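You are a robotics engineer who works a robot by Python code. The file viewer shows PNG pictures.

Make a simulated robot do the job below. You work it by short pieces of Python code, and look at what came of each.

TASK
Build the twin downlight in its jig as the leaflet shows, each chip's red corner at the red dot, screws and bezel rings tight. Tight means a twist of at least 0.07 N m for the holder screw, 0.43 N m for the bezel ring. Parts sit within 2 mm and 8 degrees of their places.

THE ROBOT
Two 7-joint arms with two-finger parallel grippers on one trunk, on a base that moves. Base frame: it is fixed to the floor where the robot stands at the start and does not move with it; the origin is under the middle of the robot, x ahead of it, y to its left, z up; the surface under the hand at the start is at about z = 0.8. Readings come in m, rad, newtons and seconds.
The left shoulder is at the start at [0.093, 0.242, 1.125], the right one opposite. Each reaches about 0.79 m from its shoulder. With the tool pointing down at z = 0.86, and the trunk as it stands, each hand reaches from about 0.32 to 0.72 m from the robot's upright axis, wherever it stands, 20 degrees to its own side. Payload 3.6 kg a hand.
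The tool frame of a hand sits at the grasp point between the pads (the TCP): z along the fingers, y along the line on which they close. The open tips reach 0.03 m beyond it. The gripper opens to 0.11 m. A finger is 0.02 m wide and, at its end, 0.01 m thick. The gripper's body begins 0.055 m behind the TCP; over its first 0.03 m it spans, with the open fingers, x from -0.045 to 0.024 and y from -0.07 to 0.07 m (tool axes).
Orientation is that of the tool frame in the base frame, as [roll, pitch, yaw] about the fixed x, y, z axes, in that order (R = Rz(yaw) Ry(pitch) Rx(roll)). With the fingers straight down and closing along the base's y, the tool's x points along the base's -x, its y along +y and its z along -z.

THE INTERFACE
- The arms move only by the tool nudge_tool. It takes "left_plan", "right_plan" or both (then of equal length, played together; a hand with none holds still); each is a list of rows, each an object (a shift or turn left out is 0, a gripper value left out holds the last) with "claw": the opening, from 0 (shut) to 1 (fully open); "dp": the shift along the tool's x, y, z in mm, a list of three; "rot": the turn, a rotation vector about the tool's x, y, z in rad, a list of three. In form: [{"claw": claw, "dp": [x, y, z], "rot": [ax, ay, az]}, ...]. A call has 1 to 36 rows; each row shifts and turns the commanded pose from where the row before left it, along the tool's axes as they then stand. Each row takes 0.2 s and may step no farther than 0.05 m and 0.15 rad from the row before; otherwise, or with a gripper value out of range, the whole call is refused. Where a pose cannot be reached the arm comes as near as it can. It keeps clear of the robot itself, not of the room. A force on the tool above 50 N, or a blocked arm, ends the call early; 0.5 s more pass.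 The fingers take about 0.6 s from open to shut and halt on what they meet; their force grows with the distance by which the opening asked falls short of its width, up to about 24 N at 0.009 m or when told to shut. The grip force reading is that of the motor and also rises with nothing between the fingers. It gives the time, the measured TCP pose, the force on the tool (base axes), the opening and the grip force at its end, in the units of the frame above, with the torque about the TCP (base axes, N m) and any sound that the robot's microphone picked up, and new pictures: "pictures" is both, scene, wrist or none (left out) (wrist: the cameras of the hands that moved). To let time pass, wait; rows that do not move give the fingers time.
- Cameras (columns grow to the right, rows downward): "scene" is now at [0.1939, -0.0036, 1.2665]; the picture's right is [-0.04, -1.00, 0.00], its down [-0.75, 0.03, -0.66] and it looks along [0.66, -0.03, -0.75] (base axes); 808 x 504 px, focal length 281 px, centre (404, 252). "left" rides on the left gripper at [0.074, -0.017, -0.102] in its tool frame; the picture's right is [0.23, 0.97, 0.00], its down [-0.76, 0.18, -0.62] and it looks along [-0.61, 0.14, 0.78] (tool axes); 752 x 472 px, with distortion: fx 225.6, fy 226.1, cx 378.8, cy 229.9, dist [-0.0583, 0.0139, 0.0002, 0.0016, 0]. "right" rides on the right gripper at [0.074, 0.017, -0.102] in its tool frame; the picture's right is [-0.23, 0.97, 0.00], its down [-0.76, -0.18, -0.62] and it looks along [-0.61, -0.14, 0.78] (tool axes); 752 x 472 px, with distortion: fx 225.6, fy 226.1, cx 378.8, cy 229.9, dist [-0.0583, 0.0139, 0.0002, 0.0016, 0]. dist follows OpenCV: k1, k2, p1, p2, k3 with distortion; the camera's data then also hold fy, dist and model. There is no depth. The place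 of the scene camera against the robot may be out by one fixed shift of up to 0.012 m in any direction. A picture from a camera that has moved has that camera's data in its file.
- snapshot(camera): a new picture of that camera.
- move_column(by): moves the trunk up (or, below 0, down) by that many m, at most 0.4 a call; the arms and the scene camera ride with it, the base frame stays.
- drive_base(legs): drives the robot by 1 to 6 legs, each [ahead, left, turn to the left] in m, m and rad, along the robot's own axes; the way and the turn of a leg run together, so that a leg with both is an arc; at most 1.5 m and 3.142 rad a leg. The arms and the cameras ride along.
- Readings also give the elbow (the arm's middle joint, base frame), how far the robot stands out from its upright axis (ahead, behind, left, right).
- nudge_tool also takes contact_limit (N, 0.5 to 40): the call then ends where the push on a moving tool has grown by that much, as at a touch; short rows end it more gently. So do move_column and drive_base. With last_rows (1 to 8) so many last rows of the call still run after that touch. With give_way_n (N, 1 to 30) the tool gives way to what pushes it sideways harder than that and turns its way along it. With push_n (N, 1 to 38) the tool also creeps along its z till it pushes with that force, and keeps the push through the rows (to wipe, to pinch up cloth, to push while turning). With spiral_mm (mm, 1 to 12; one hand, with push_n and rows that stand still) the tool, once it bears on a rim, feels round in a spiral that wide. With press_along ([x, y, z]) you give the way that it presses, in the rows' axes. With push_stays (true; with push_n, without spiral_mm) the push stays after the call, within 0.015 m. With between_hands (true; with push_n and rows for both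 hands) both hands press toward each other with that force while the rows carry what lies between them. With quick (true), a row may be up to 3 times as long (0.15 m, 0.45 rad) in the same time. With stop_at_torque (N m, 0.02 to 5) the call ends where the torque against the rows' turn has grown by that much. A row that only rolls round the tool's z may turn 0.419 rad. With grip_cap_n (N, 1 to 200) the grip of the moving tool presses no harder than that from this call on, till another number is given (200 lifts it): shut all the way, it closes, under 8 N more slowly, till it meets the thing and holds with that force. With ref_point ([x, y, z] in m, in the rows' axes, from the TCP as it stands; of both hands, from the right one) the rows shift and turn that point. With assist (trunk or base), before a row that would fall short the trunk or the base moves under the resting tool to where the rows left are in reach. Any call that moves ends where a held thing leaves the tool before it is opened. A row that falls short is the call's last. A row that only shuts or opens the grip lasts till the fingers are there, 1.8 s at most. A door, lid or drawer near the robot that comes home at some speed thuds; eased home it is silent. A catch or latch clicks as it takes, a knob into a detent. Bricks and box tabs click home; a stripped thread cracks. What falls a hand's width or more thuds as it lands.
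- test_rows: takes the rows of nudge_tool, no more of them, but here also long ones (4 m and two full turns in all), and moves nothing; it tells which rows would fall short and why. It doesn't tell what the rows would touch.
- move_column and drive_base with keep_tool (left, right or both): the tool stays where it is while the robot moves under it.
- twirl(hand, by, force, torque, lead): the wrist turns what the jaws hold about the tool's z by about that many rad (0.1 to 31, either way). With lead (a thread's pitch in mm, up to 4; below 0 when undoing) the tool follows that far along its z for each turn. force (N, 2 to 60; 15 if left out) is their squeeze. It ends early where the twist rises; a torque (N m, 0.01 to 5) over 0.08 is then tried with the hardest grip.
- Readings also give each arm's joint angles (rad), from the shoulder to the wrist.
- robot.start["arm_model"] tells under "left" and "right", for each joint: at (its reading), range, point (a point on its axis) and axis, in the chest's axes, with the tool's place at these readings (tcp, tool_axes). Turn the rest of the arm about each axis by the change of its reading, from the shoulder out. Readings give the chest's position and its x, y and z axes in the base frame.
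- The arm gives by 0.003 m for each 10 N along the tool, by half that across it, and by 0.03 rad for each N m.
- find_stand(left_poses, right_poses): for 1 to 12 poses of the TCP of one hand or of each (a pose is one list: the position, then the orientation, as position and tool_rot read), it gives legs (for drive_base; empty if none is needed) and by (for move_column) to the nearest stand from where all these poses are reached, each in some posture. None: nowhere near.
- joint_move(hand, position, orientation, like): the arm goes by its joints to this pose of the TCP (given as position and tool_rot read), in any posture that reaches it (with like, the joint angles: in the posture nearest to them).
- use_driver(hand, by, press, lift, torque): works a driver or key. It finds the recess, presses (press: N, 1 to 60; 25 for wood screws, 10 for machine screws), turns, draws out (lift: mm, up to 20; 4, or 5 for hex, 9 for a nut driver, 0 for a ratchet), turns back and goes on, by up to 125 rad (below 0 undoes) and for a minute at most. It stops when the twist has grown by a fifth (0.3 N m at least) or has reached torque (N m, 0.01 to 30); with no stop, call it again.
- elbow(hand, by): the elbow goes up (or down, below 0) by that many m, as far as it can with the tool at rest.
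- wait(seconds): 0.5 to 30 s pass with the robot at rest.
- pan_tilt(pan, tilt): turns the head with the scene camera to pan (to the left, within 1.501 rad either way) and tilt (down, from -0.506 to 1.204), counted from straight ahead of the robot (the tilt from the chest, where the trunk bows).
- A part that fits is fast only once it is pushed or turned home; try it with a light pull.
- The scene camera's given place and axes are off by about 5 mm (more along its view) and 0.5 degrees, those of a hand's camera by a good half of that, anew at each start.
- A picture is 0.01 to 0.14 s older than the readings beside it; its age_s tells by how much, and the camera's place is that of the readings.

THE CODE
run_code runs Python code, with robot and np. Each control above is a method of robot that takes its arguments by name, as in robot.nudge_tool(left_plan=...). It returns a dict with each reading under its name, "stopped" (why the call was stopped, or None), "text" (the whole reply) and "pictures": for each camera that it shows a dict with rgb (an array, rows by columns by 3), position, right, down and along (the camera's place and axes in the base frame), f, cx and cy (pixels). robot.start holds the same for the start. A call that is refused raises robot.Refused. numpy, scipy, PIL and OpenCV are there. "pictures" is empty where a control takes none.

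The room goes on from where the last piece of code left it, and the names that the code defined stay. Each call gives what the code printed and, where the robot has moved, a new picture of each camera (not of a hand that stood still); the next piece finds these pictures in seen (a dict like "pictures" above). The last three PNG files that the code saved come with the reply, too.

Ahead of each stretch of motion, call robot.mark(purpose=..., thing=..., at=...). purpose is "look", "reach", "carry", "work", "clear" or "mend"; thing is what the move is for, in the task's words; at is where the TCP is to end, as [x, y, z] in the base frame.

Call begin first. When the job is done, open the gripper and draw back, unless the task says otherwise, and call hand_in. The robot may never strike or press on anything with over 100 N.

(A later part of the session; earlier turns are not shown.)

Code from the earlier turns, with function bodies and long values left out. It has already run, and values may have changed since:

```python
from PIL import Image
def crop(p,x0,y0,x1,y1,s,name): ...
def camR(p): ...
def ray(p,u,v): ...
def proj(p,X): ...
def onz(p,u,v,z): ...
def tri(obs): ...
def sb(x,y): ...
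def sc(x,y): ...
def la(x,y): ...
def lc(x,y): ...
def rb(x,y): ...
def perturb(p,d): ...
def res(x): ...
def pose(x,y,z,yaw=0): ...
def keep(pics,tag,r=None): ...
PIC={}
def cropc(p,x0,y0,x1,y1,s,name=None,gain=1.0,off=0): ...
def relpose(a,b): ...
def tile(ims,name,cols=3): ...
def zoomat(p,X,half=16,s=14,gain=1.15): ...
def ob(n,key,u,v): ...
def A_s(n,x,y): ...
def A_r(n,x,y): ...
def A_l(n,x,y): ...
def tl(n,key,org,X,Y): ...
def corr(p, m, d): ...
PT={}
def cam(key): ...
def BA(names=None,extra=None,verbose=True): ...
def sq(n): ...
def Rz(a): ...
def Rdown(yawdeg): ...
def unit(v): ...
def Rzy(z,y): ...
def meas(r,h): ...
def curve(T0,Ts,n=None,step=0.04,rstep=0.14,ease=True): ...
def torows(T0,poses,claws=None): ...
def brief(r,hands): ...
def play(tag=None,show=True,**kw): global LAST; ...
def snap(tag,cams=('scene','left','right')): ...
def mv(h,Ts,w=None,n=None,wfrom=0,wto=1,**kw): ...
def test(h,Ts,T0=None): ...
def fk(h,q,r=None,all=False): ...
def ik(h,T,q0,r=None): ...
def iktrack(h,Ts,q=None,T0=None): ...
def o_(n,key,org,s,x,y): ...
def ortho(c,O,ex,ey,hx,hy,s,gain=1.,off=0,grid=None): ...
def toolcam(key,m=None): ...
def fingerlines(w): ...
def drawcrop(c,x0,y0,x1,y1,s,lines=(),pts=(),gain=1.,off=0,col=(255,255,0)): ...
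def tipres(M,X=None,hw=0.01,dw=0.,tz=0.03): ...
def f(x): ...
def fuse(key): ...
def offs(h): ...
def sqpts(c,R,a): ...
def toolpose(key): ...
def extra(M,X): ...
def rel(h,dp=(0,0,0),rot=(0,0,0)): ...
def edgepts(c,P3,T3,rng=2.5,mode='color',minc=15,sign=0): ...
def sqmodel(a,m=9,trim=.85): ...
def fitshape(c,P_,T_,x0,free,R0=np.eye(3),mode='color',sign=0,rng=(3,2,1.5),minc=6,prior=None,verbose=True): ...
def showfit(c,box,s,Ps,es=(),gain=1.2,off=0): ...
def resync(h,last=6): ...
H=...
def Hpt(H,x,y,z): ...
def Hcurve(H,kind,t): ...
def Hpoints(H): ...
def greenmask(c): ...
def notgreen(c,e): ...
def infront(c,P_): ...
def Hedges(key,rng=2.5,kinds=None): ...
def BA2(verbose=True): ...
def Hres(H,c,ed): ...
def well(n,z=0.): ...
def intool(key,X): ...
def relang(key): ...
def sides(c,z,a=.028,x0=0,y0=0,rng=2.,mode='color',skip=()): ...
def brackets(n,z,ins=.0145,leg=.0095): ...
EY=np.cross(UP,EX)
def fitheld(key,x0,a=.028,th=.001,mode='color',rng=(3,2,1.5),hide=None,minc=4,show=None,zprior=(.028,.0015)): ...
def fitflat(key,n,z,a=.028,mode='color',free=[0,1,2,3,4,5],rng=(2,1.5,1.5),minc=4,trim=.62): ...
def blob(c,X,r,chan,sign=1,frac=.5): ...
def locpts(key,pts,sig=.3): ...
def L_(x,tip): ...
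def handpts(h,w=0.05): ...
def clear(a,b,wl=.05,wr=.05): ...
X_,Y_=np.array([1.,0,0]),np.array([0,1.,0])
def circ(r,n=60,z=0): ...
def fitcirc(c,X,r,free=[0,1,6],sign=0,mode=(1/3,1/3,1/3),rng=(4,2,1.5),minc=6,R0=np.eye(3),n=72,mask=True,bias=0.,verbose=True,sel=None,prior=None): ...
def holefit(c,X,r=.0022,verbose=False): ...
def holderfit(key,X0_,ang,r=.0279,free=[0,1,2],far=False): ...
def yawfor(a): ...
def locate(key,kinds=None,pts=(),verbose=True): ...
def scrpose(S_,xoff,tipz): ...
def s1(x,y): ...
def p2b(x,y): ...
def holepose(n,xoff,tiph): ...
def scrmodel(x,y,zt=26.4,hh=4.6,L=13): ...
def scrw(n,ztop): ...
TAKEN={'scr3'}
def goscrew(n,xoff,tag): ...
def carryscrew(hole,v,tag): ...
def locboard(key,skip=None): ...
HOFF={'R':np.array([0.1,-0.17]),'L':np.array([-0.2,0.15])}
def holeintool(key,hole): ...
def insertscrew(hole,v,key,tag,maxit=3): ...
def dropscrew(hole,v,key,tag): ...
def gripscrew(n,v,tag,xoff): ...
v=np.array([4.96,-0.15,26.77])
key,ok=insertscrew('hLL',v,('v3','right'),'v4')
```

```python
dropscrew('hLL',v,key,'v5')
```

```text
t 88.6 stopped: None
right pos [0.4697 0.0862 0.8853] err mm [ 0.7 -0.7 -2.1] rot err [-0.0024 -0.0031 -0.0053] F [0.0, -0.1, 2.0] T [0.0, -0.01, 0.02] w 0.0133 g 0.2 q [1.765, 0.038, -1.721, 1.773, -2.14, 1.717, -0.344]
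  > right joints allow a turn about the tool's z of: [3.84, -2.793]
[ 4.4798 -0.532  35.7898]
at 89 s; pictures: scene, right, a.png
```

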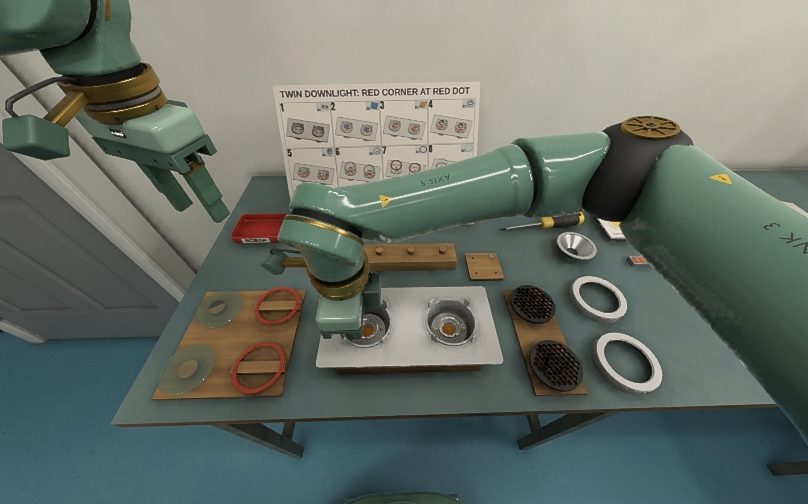

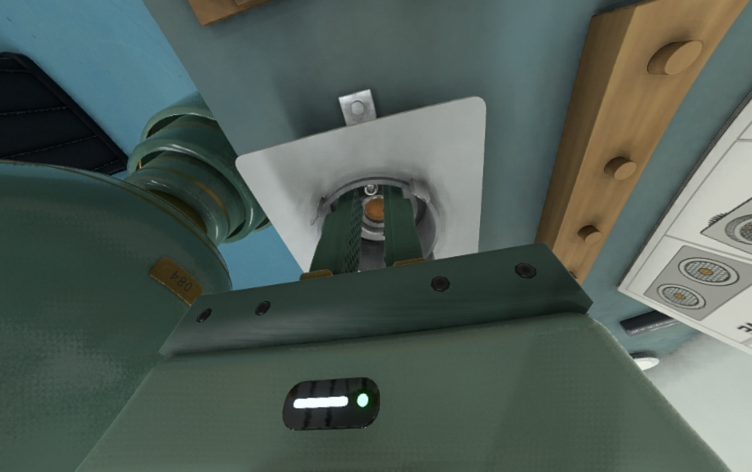

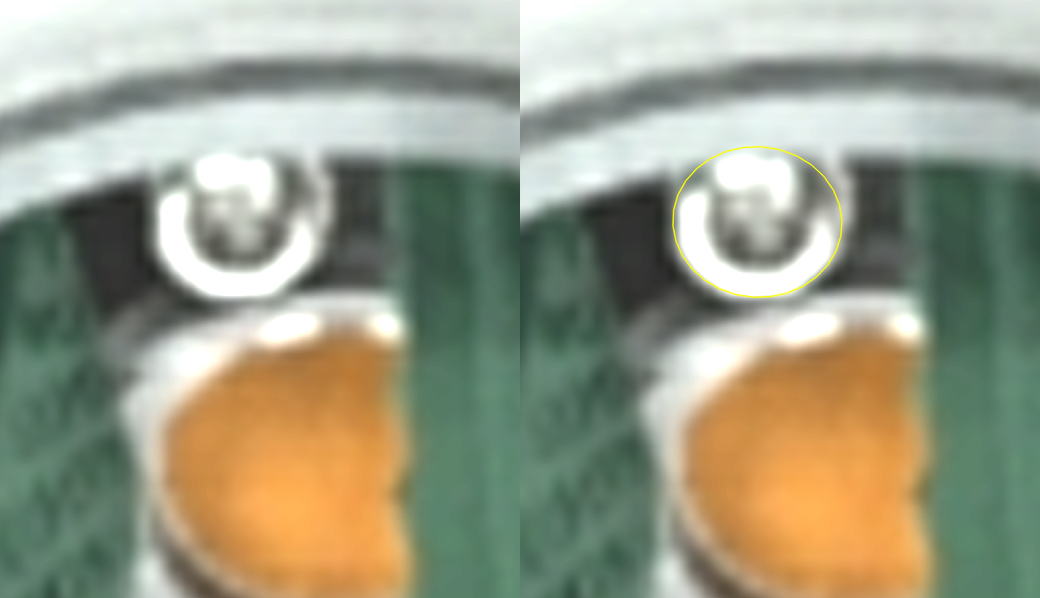

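```python
v=goscrew('scr2',-4,'w1')
v=gripscrew('scr2',v,'w2',-4)
tile([cropc(PIC['w1','right'],352,180,392,220,13,gain=1.5),cropc(PIC['w2','right'],352,180,392,220,13,gain=1.5),drawcrop(toolcam(('w2','right')),352,180,392,220,13,scrmodel(v[0],0,v[2]),gain=1.5)],'a.png',3)
```

```text
resync right [-0.6909 -0.3762 -1.7257] [-0.0023 -0.0052 -0.001 ]
t 91.8 stopped: None
right pos [ 0.6957 -0.1356  0.84  ] err mm [ 0.4  0.5 -1. ] rot err [ 0.0034  0.0033 -0.0003] F [0.5, -0.4, -0.1] T [0.01, -0.02, 0.0] w 0.0172 g 0.0 q [1.745, 0.609, -1.84, 1.48, -2.011, 1.522, -1.134]
  > right joints allow a turn about the tool's z of: [4.538, -1.92]
board [-1.27  0.86 -0.98  0.89  0.69  3.31] [-0.  -0.1 -0.1 -0.2  0.1  0.1 -0.   0.1]
[-5.9704 -0.2027 24.02  ]
t 93.3 stopped: None
right pos [ 0.6969 -0.1366  0.8408] err mm [ 1.5 -0.  -2.4] rot err [ 0.0066  0.0029 -0.0013] F [0.1, -0.1, 0.2] T [0.01, 0.0, 0.0] w 0.0083 g 6.4 q [1.751, 0.611, -1.838, 1.477, -2.007, 1.529, -1.141]
  > right joints allow a turn about the tool's z of: [4.538, -1.92]
board [-1.73  0.57 -0.18  0.55  0.6   2.86] [-0.1 -0.1  0.1  0.1  0.  -0. ]
held at [-5.4593 -0.7479 26.5995]
at 93 s; pictures: scene, right, a.png
```

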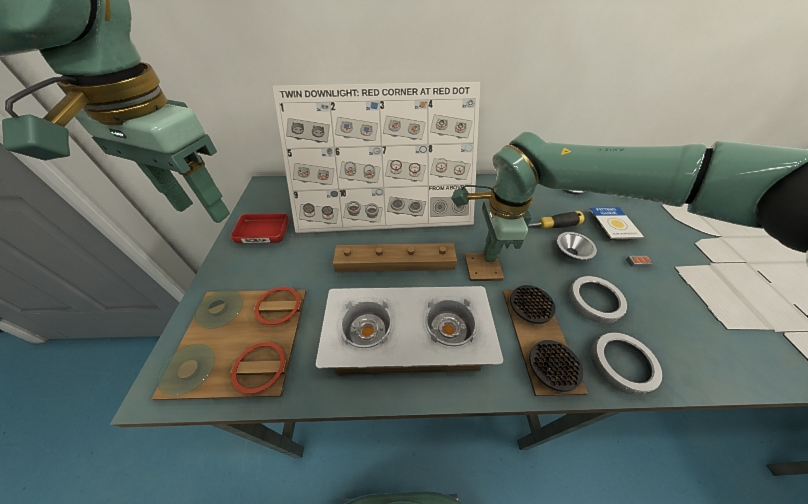

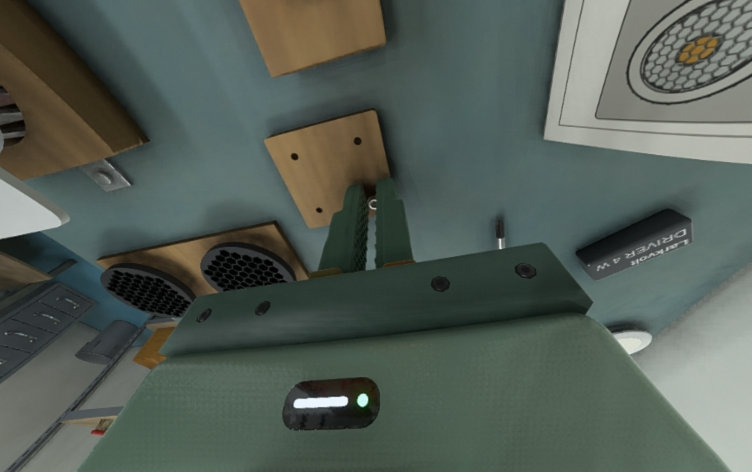

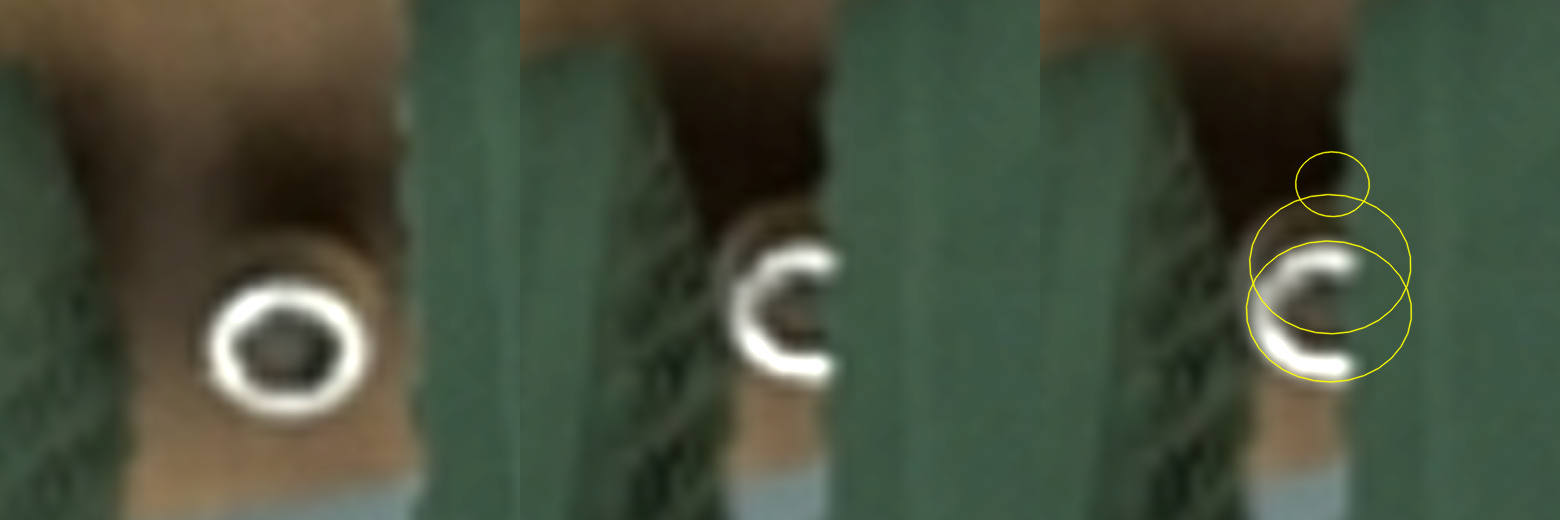

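```python
v=np.array([-5.5,-0.05,26.6])
u=carryscrew('hLR',v,'w3')
k=('w3','right');c=cam(k)
x,Pw,e=fitcirc(c,well('L',.0067),.0279,free=[0,1],sign=1,rng=(2,1.5),minc=3);print(Rz(H['yaw']).T@(x[:3]-well('L'))*1e3)
x,Pw,e=fitcirc(c,PT['hLL']+[0,0,.013],.00395,free=[0,1],sign=1,rng=(2,1.5),n=24,mask=False);print(Rz(H['yaw']).T@(x[:3]-PT['hLL'])*1e3)
```

```text
resync right [ 0.1354  1.8845 -2.1755] [0.0053 0.0025 0.0022]
t 96.5 stopped: None
right pos [0.4759 0.053  0.8944] err mm [ 0.8 -0.2  1.2] rot err [-0.0018 -0.001  -0.0033] F [-0.4, -0.2, -0.2] T [0.01, 0.02, 0.0] w 0.0083 g 7.1 q [1.792, 0.15, -1.724, 1.887, -2.122, 1.709, -0.342]
  > right joints allow a turn about the tool's z of: [3.84, -2.793]
locate ('w3', 'right') [-1.32  0.31  0.5  -0.1   1.5   4.69] {'rimL': 46, 'pN': 6, 'pF': 14, 'pL': 11} med px 0.08
hole [-5.0026 -0.2469 44.9562] (np.float64(90.05), array([0.16, 0.01]))
circle mm [472.11  69.91 849.91] r 27.9 tilt [0. 0.] n 40 med px 0.12
[0.3448 0.4419 6.7   ]
circle mm [467.44  90.68 856.21] r 3.95 tilt [0. 0.] n 22 med px 0.12
[-0.2013 -0.3241 13.    ]
at 97 s; pictures: scene, right, a.png
```

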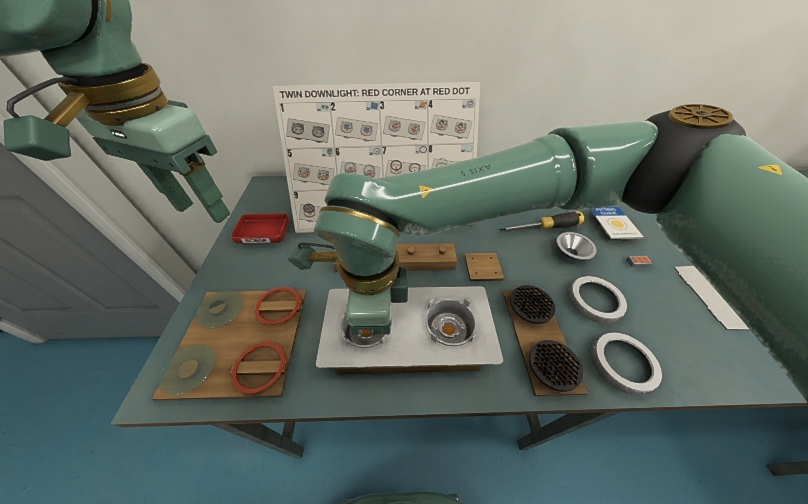

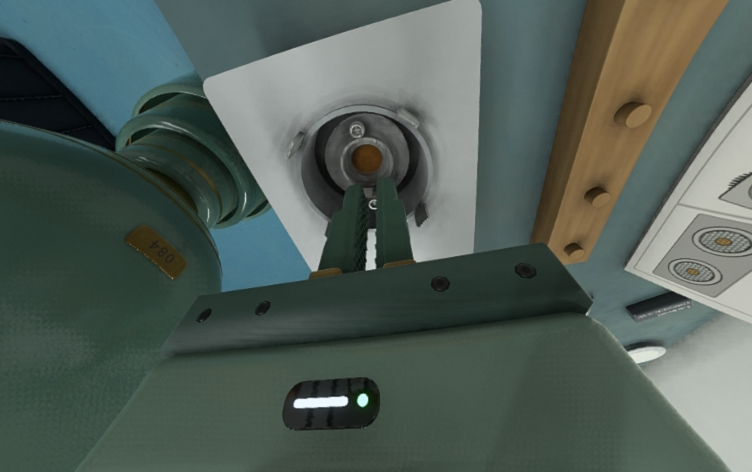

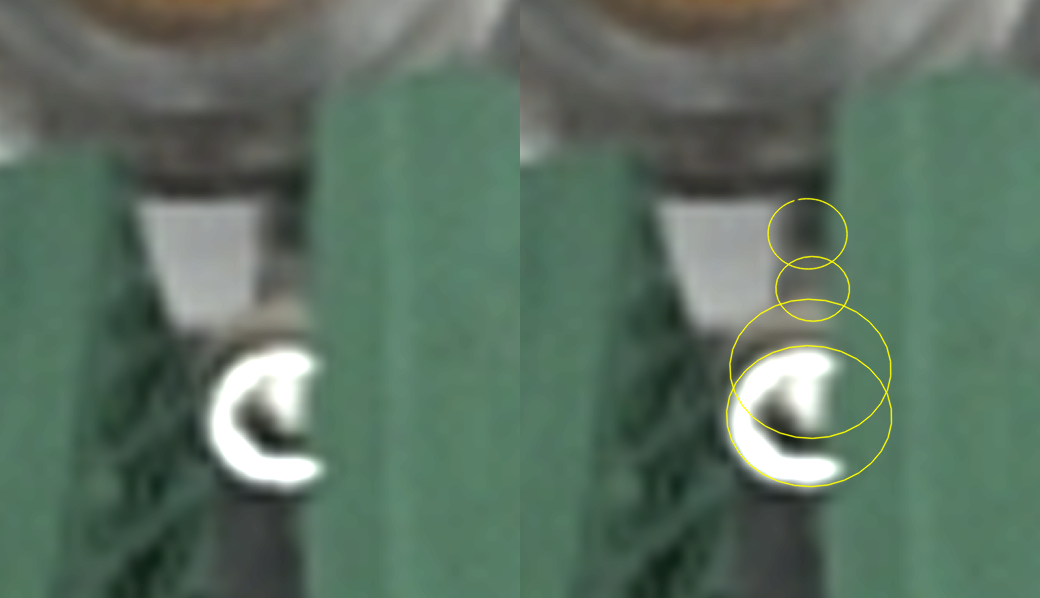

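```python
HOFF['L']=np.array([0.05,0.2])
key,ok=insertscrew('hLR',v,('w3','right'),'w4')
```

```text
hole [-4.7065 -0.4024 41.3491] off [ 0.7935 -0.3524]
hole [-5.2046 -0.5206 39.7115] off [ 0.2954 -0.4706]
hole [-5.3603 -0.0933 40.1194] off [ 0.1397 -0.0433]
t 99.5 stopped: None
right pos [0.4743 0.0539 0.8845] err mm [ 0.2 -0.5 -1.5] rot err [-0.0018 -0.001  -0.0033] F [-0.4, -0.5, 0.9] T [-0.02, 0.01, -0.01] w 0.0083 g 6.7 q [1.777, 0.145, -1.737, 1.881, -2.136, 1.696, -0.335]
  > right joints allow a turn about the tool's z of: [3.84, -2.793]
hole [-5.9242  0.8989 36.4733] off [-0.4242  0.9489]
at 100 s; pictures: scene, right, a.png
```

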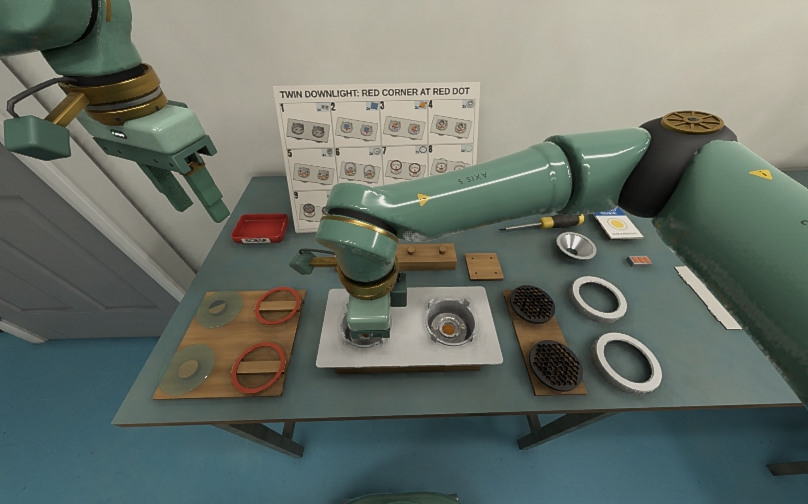

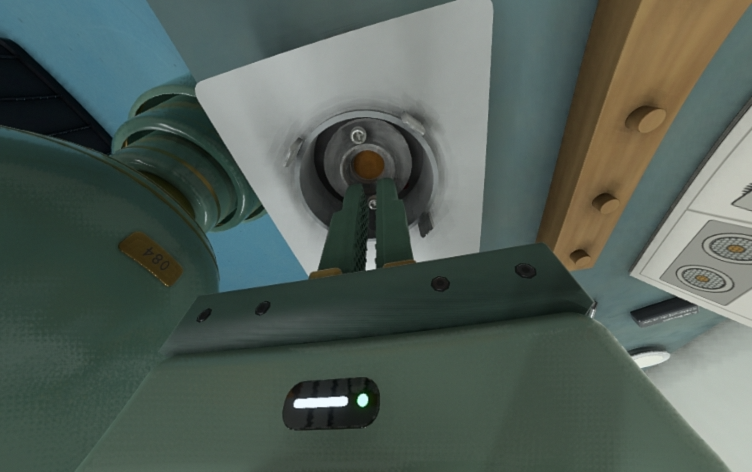

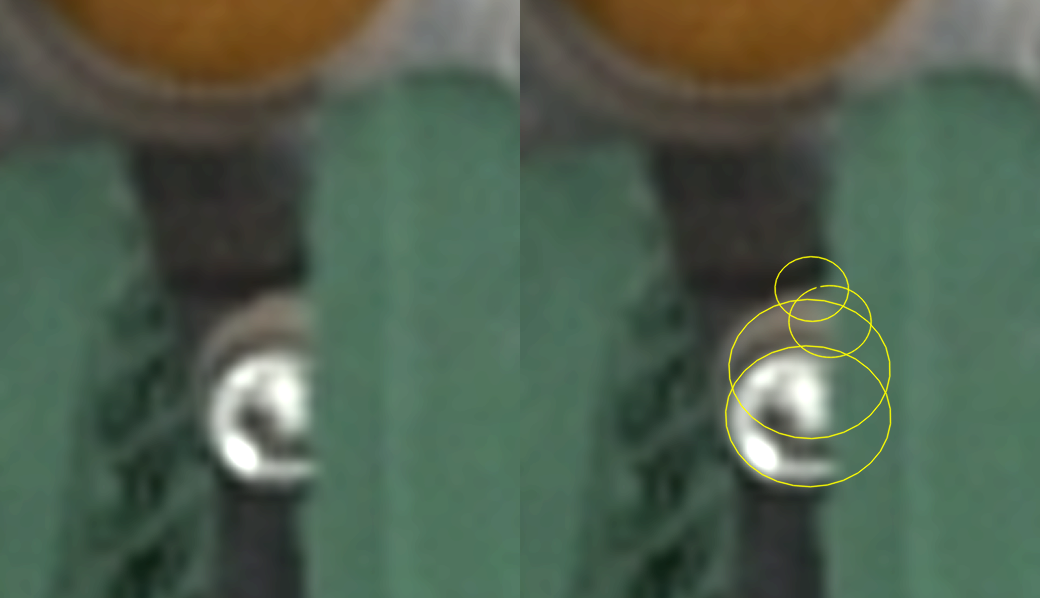

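```python
def holderoff(k,n):
    c=cam(k);x,Pw,e=fitcirc(c,well(n,.0128),.0169,free=[0,1],sign=1,rng=(2,1.5),minc=2,verbose=False);a=Rz(H['yaw']).T@(x[:3]-well(n))*1e3
    x,Pw,e=fitcirc(c,well(n,.0067),.0279,free=[0,1],sign=1,rng=(2,1.5),minc=3,verbose=False,sel=lambda P_:np.abs(P_@EY)<.022);b=Rz(H['yaw']).T@(x[:3]-well(n))*1e3;print('collar',a,'flange',b)
holderoff(('w3','right'),'L');holderoff(key,'L')
HOFF['L']=np.zeros(2)
a=rel('right',(-0.45,0.75,0))
r=play('w5',right=([a,a],None));key=('w5','right');locate(key,verbose=False);u=holeintool(key,'hLR');print(u,u[:2]-v[:2]);holderoff(key,'L')
```

```text
collar [ 0.4665  0.6005 12.8   ] flange [0.355  0.4423 6.7   ]
collar [-0.1987  0.615  12.8   ] flange [-0.2056  0.5909  6.7   ]
t 100.0 stopped: None
right pos [0.4755 0.0535 0.8854] err mm [ 0.6 -0.6 -0.6] rot err [-0.0018 -0.001  -0.0033] F [-0.3, -0.8, -0.5] T [0.02, 0.0, 0.01] w 0.0083 g 7.3 q [1.778, 0.148, -1.737, 1.883, -2.135, 1.695, -0.335]
  > right joints allow a turn about the tool's z of: [3.84, -2.793]
[-5.8208  0.4996 36.037 ] [-0.3208  0.5496]
collar [-0.1927  0.6445 12.8   ] flange [-0.2466  0.5085  6.7   ]
at 100 s; pictures: scene
```

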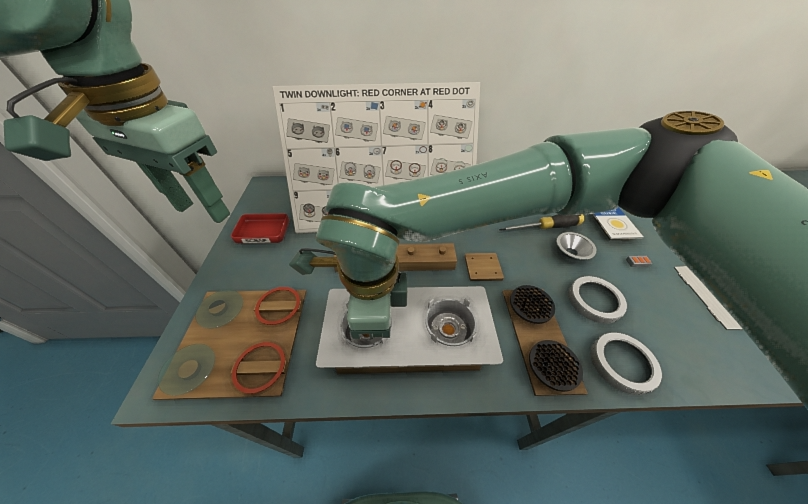

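```python
a=rel('right',(-0.35,0.35,-0.3))
r=play('w6',right=([a,a],None));key=('w6','right');locate(key,verbose=False);u=holeintool(key,'hLR');print(u,u[:2]-v[:2]);holderoff(key,'L')
if np.linalg.norm(u[:2]-v[:2])<0.45:
    r=play('w7',right=([a],[0.013]));k=('w7','right');locate(k,verbose=False);holderoff(k,'L');c=cam(k)
    for n in('hLL','hLR'):
        x,Pw,e=fitcirc(c,PT[n]+[0,0,.013],.00395,free=[0,1],sign=1,rng=(2,1.5),n=24,mask=False,verbose=False);print(n,Rz(H['yaw']).T@(x[:3]-PT[n])*1e3)
    Image.fromarray(drawcrop(c,320,110,420,220,9,scrw('hLL',.013)+scrw('hLR',.013),gain=1.8)).save('a.png')
```

```text
t 100.5 stopped: None
right pos [0.4759 0.0537 0.8859] err mm [ 0.6 -0.2 -0.4] rot err [-0.0018 -0.001  -0.0033] F [0.9, -0.1, -0.3] T [-0.03, -0.01, 0.01] w 0.0083 g 7.3 q [1.778, 0.148, -1.737, 1.881, -2.133, 1.696, -0.339]
  > right joints allow a turn about the tool's z of: [3.84, -2.793]
[-5.304  -0.0545 36.557 ] [ 0.196  -0.0045]
collar [-0.1875  0.6288 12.8   ] flange [-0.2545  0.4847  6.7   ]
t 101.7 stopped: None
right pos [0.4753 0.053  0.8855] err mm [-0.  -0.9 -0.8] rot err [-0.0021  0.0002 -0.0033] F [-0.5, 0.1, 0.2] T [-0.04, 0.02, 0.02] w 0.0137 g 0.0 q [1.778, 0.15, -1.737, 1.881, -2.133, 1.695, -0.34]
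  > right joints allow a turn about the tool's z of: [3.84, -2.793]
collar [-0.1591  0.6112 12.8   ] flange [-0.2603  0.4439  6.7   ]
hLL [-0.1696 -0.3775 13.    ]
hLR [-0.1915 -0.5148 13.    ]
at 102 s; pictures: scene, right, a.png
```

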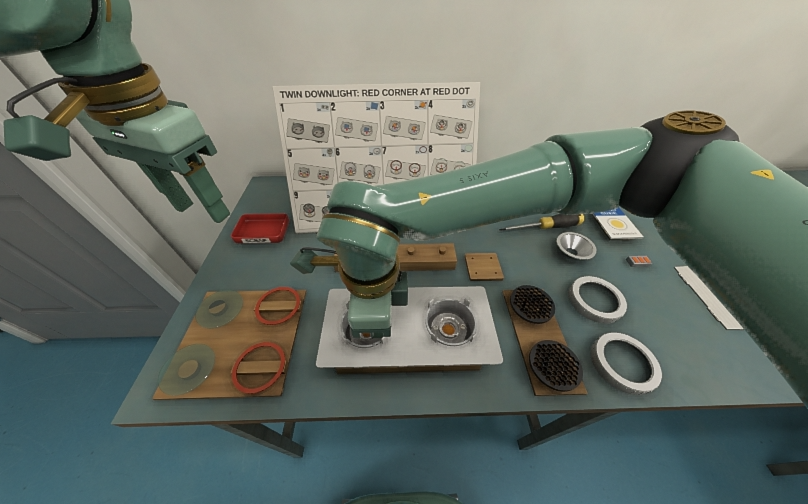

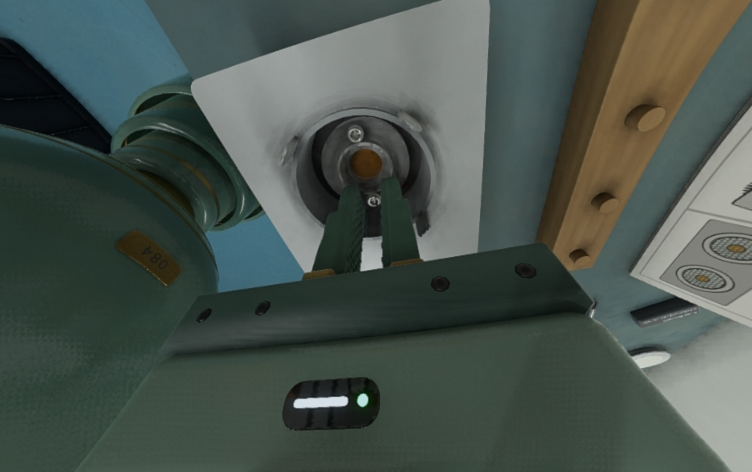

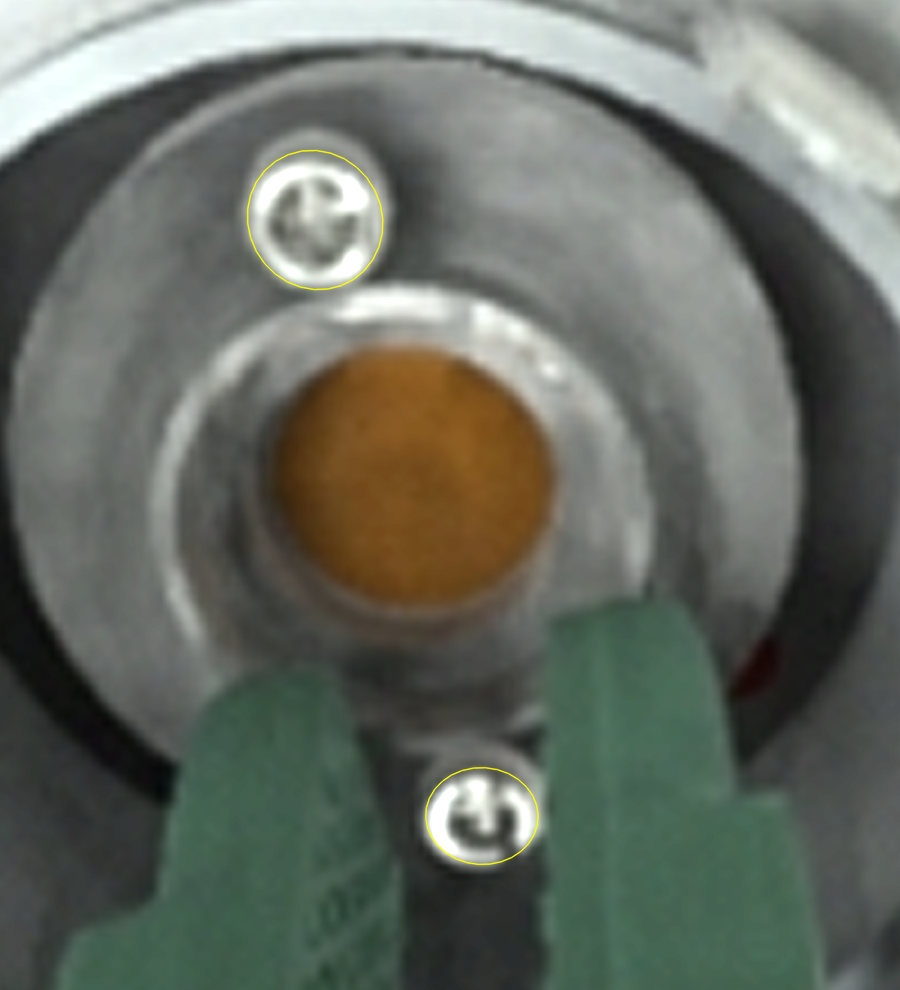

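```python
D0=np.array([.815,-.265,.815])
ks=[('A','scene'),('A','left'),('p2','right'),('start','right'),('t1','left'),('w7','scene')]
fuse(('t1','left'))
tile([ortho(cam(k),D0,X_,Y_,70,130,2.7,1.3,0,20) for k in ks],'a.png',2)
tile([cropc(PIC['p2','right'],85,255,235,325,8,gain=1.4),cropc(PIC['A','left'],10,135,160,185,8,gain=1.2),cropc(PIC['A','scene'],490,200,600,240,10.9,gain=1.2)],'b.png',1)
```

```text
at 102 s; pictures: a.png, b.png
```

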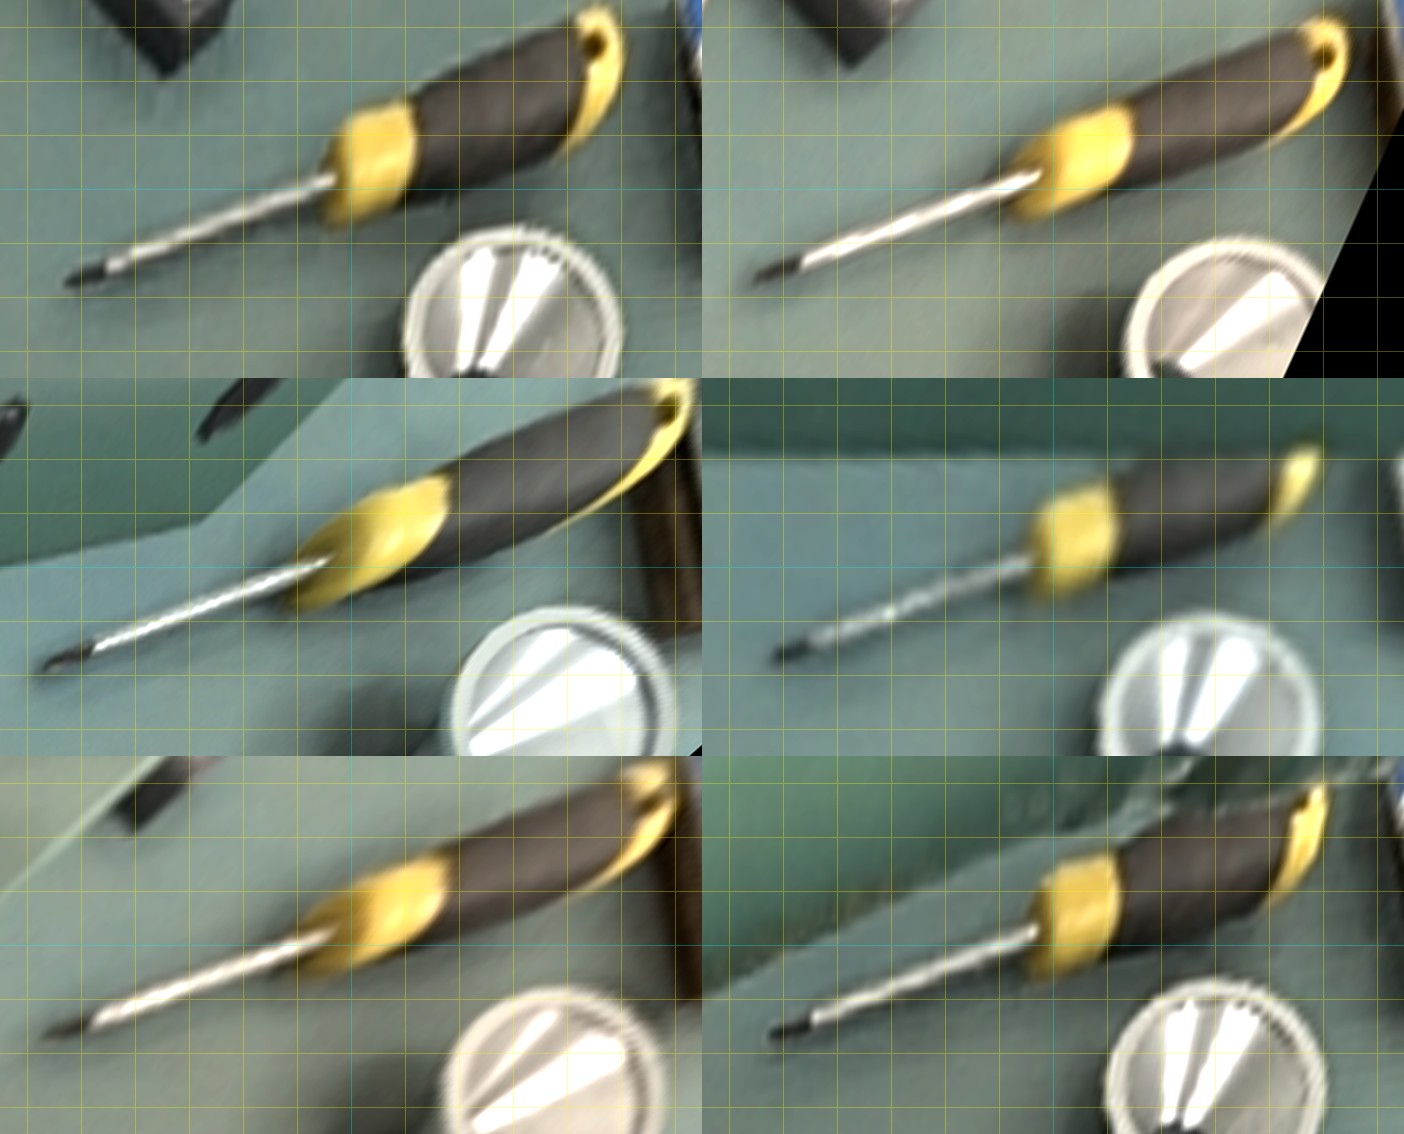

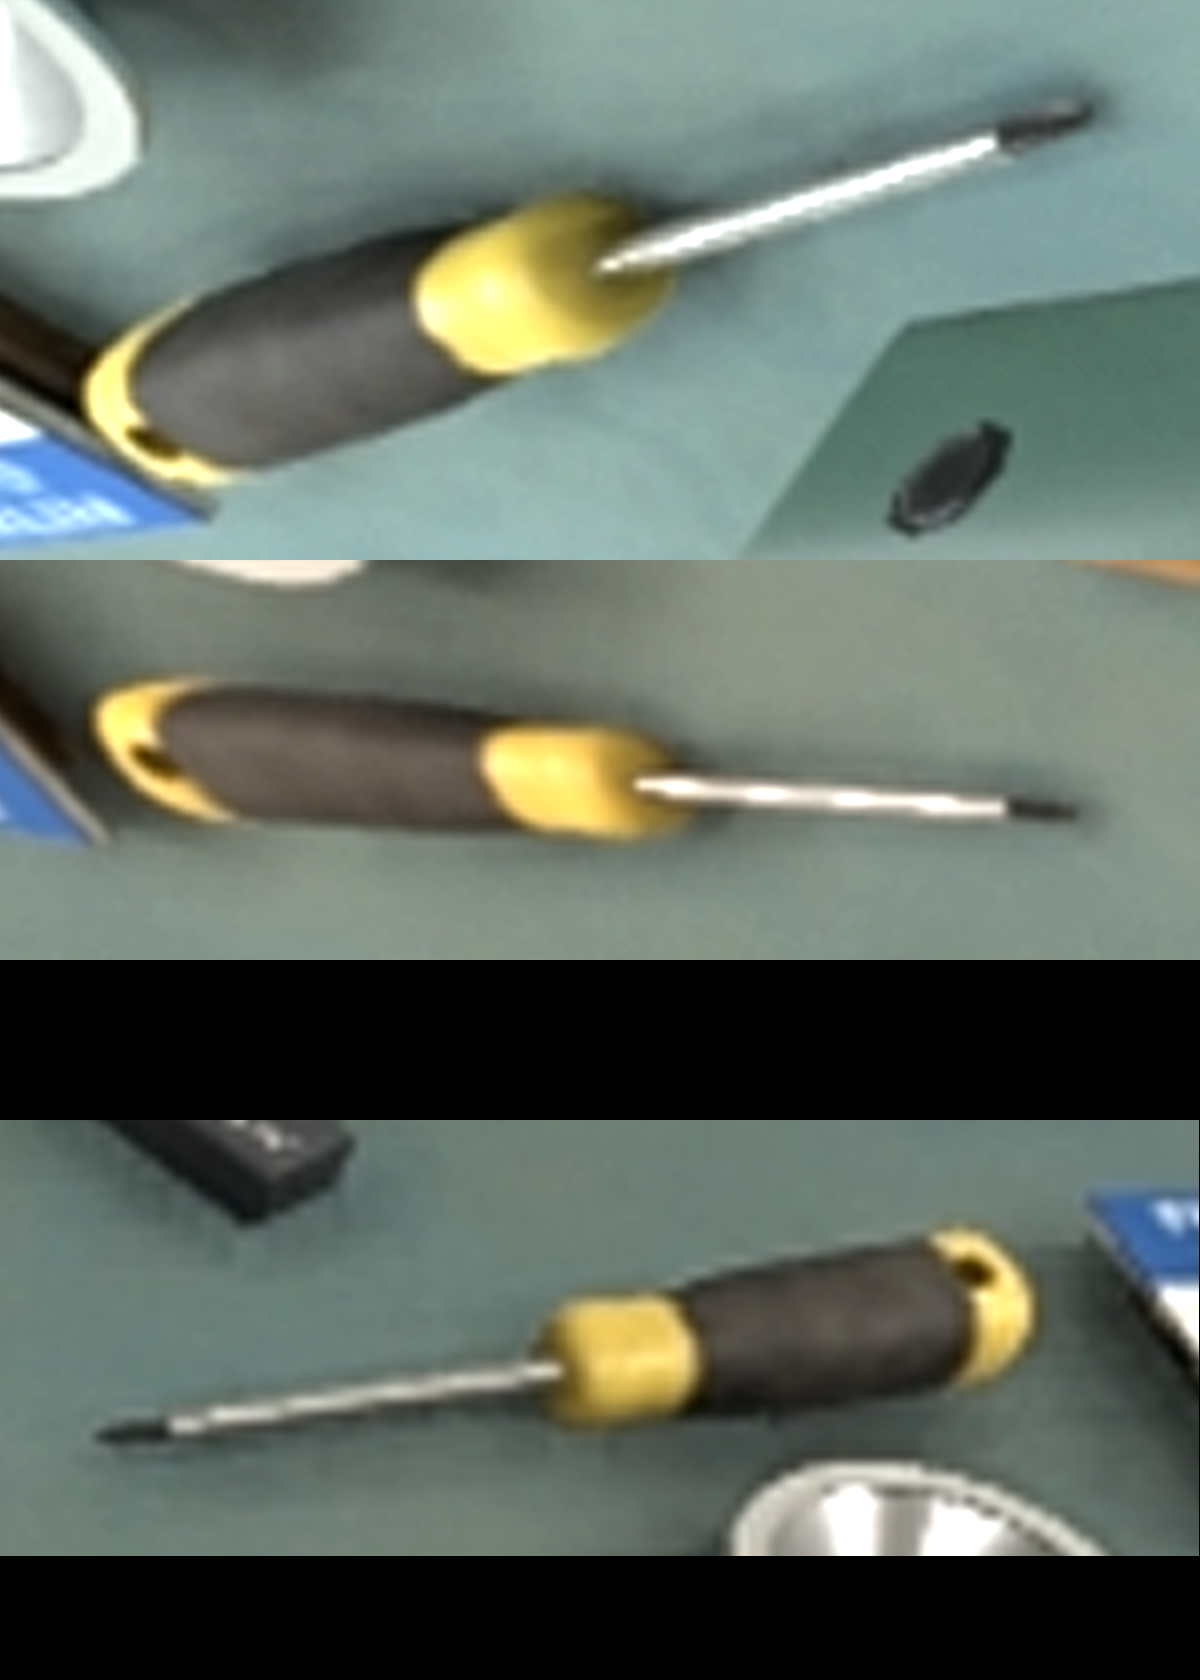

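```python
cA,cB,cC=cam(('p2','right')),cam(('A','left')),cam(('A','scene'))
fa=lambda x,y:(cA,85+x/8,255+y/8);fb=lambda x,y:(cB,10+x/8,135+(y-560)/8);fc=lambda x,y:(cC,490+x/10.9,200+(y-1120)/10.9)
Dt,e=tri([fa(1098,112),fb(1083,812),fc(92,1437)]);print(Dt,e)
Db,e=tri([fa(1000,140),fb(1005,808),fc(170,1426)]);print(Db,e)
Dr,e=tri([fa(606,267),fb(643,785),fc(558,1369)]);print(Dr,e)
Dh,e=tri([fa(150,441),fb(155,760),fc(972,1271)]);print(Dh,e)
Dax=unit(Dr-Db);print(Dax,np.linalg.norm(Dr-Dt),(Dh-Dt)@Dax,np.degrees(np.arcsin(Dax[2])))
def drvmodel(tip,ax,prof):
    a=unit(np.cross(ax,[0.01,0.02,1]));b=np.cross(ax,a);t=np.linspace(0,2*np.pi,25)
    return [tip+ax*s*1e-3+r*1e-3*(np.outer(np.cos(t),a)+np.outer(np.sin(t),b)) for s,r in prof]+[(tip,tip+ax*prof[-1][0]*1e-3)]
prof=[(103,10),(110,13),(124,12.5),(150,14),(185,15),(200,10)]
M_=drvmodel(Dt,Dax,prof)
tile([drawcrop(cA,85,255,235,325,8,M_,gain=1.4),drawcrop(cB,10,135,160,185,8,M_,gain=1.2),drawcrop(cC,490,200,600,240,10.9,M_,gain=1.2)],'b.png',1)
Image.fromarray(drawcrop(cam(('d1','right')),620,100,752,250,7,M_,gain=1.3)).save('a.png')
```

```text
[ 0.7889 -0.1605  0.8061] [array([-0.2,  0.2]), array([-0. ,  0.2]), array([-0.1,  0.3])]
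[ 0.7926 -0.1766  0.8091] [array([-0.1,  0.4]), array([ 0.3, -0.1]), array([0.1, 0.1])]
[ 0.8217 -0.26    0.8126] [array([-0.3,  0.4]), array([ 0.5, -0.1]), array([0.1, 0. ])]
[ 0.845  -0.3416  0.8322] [array([0.1, 0.6]), array([ 0. , -0.1]), array([0. , 0.2])]
[ 0.3289 -0.9435  0.0399] 0.10496571130818667 0.19042406154664637 2.2847681292709567
at 102 s; pictures: b.png, a.png
```

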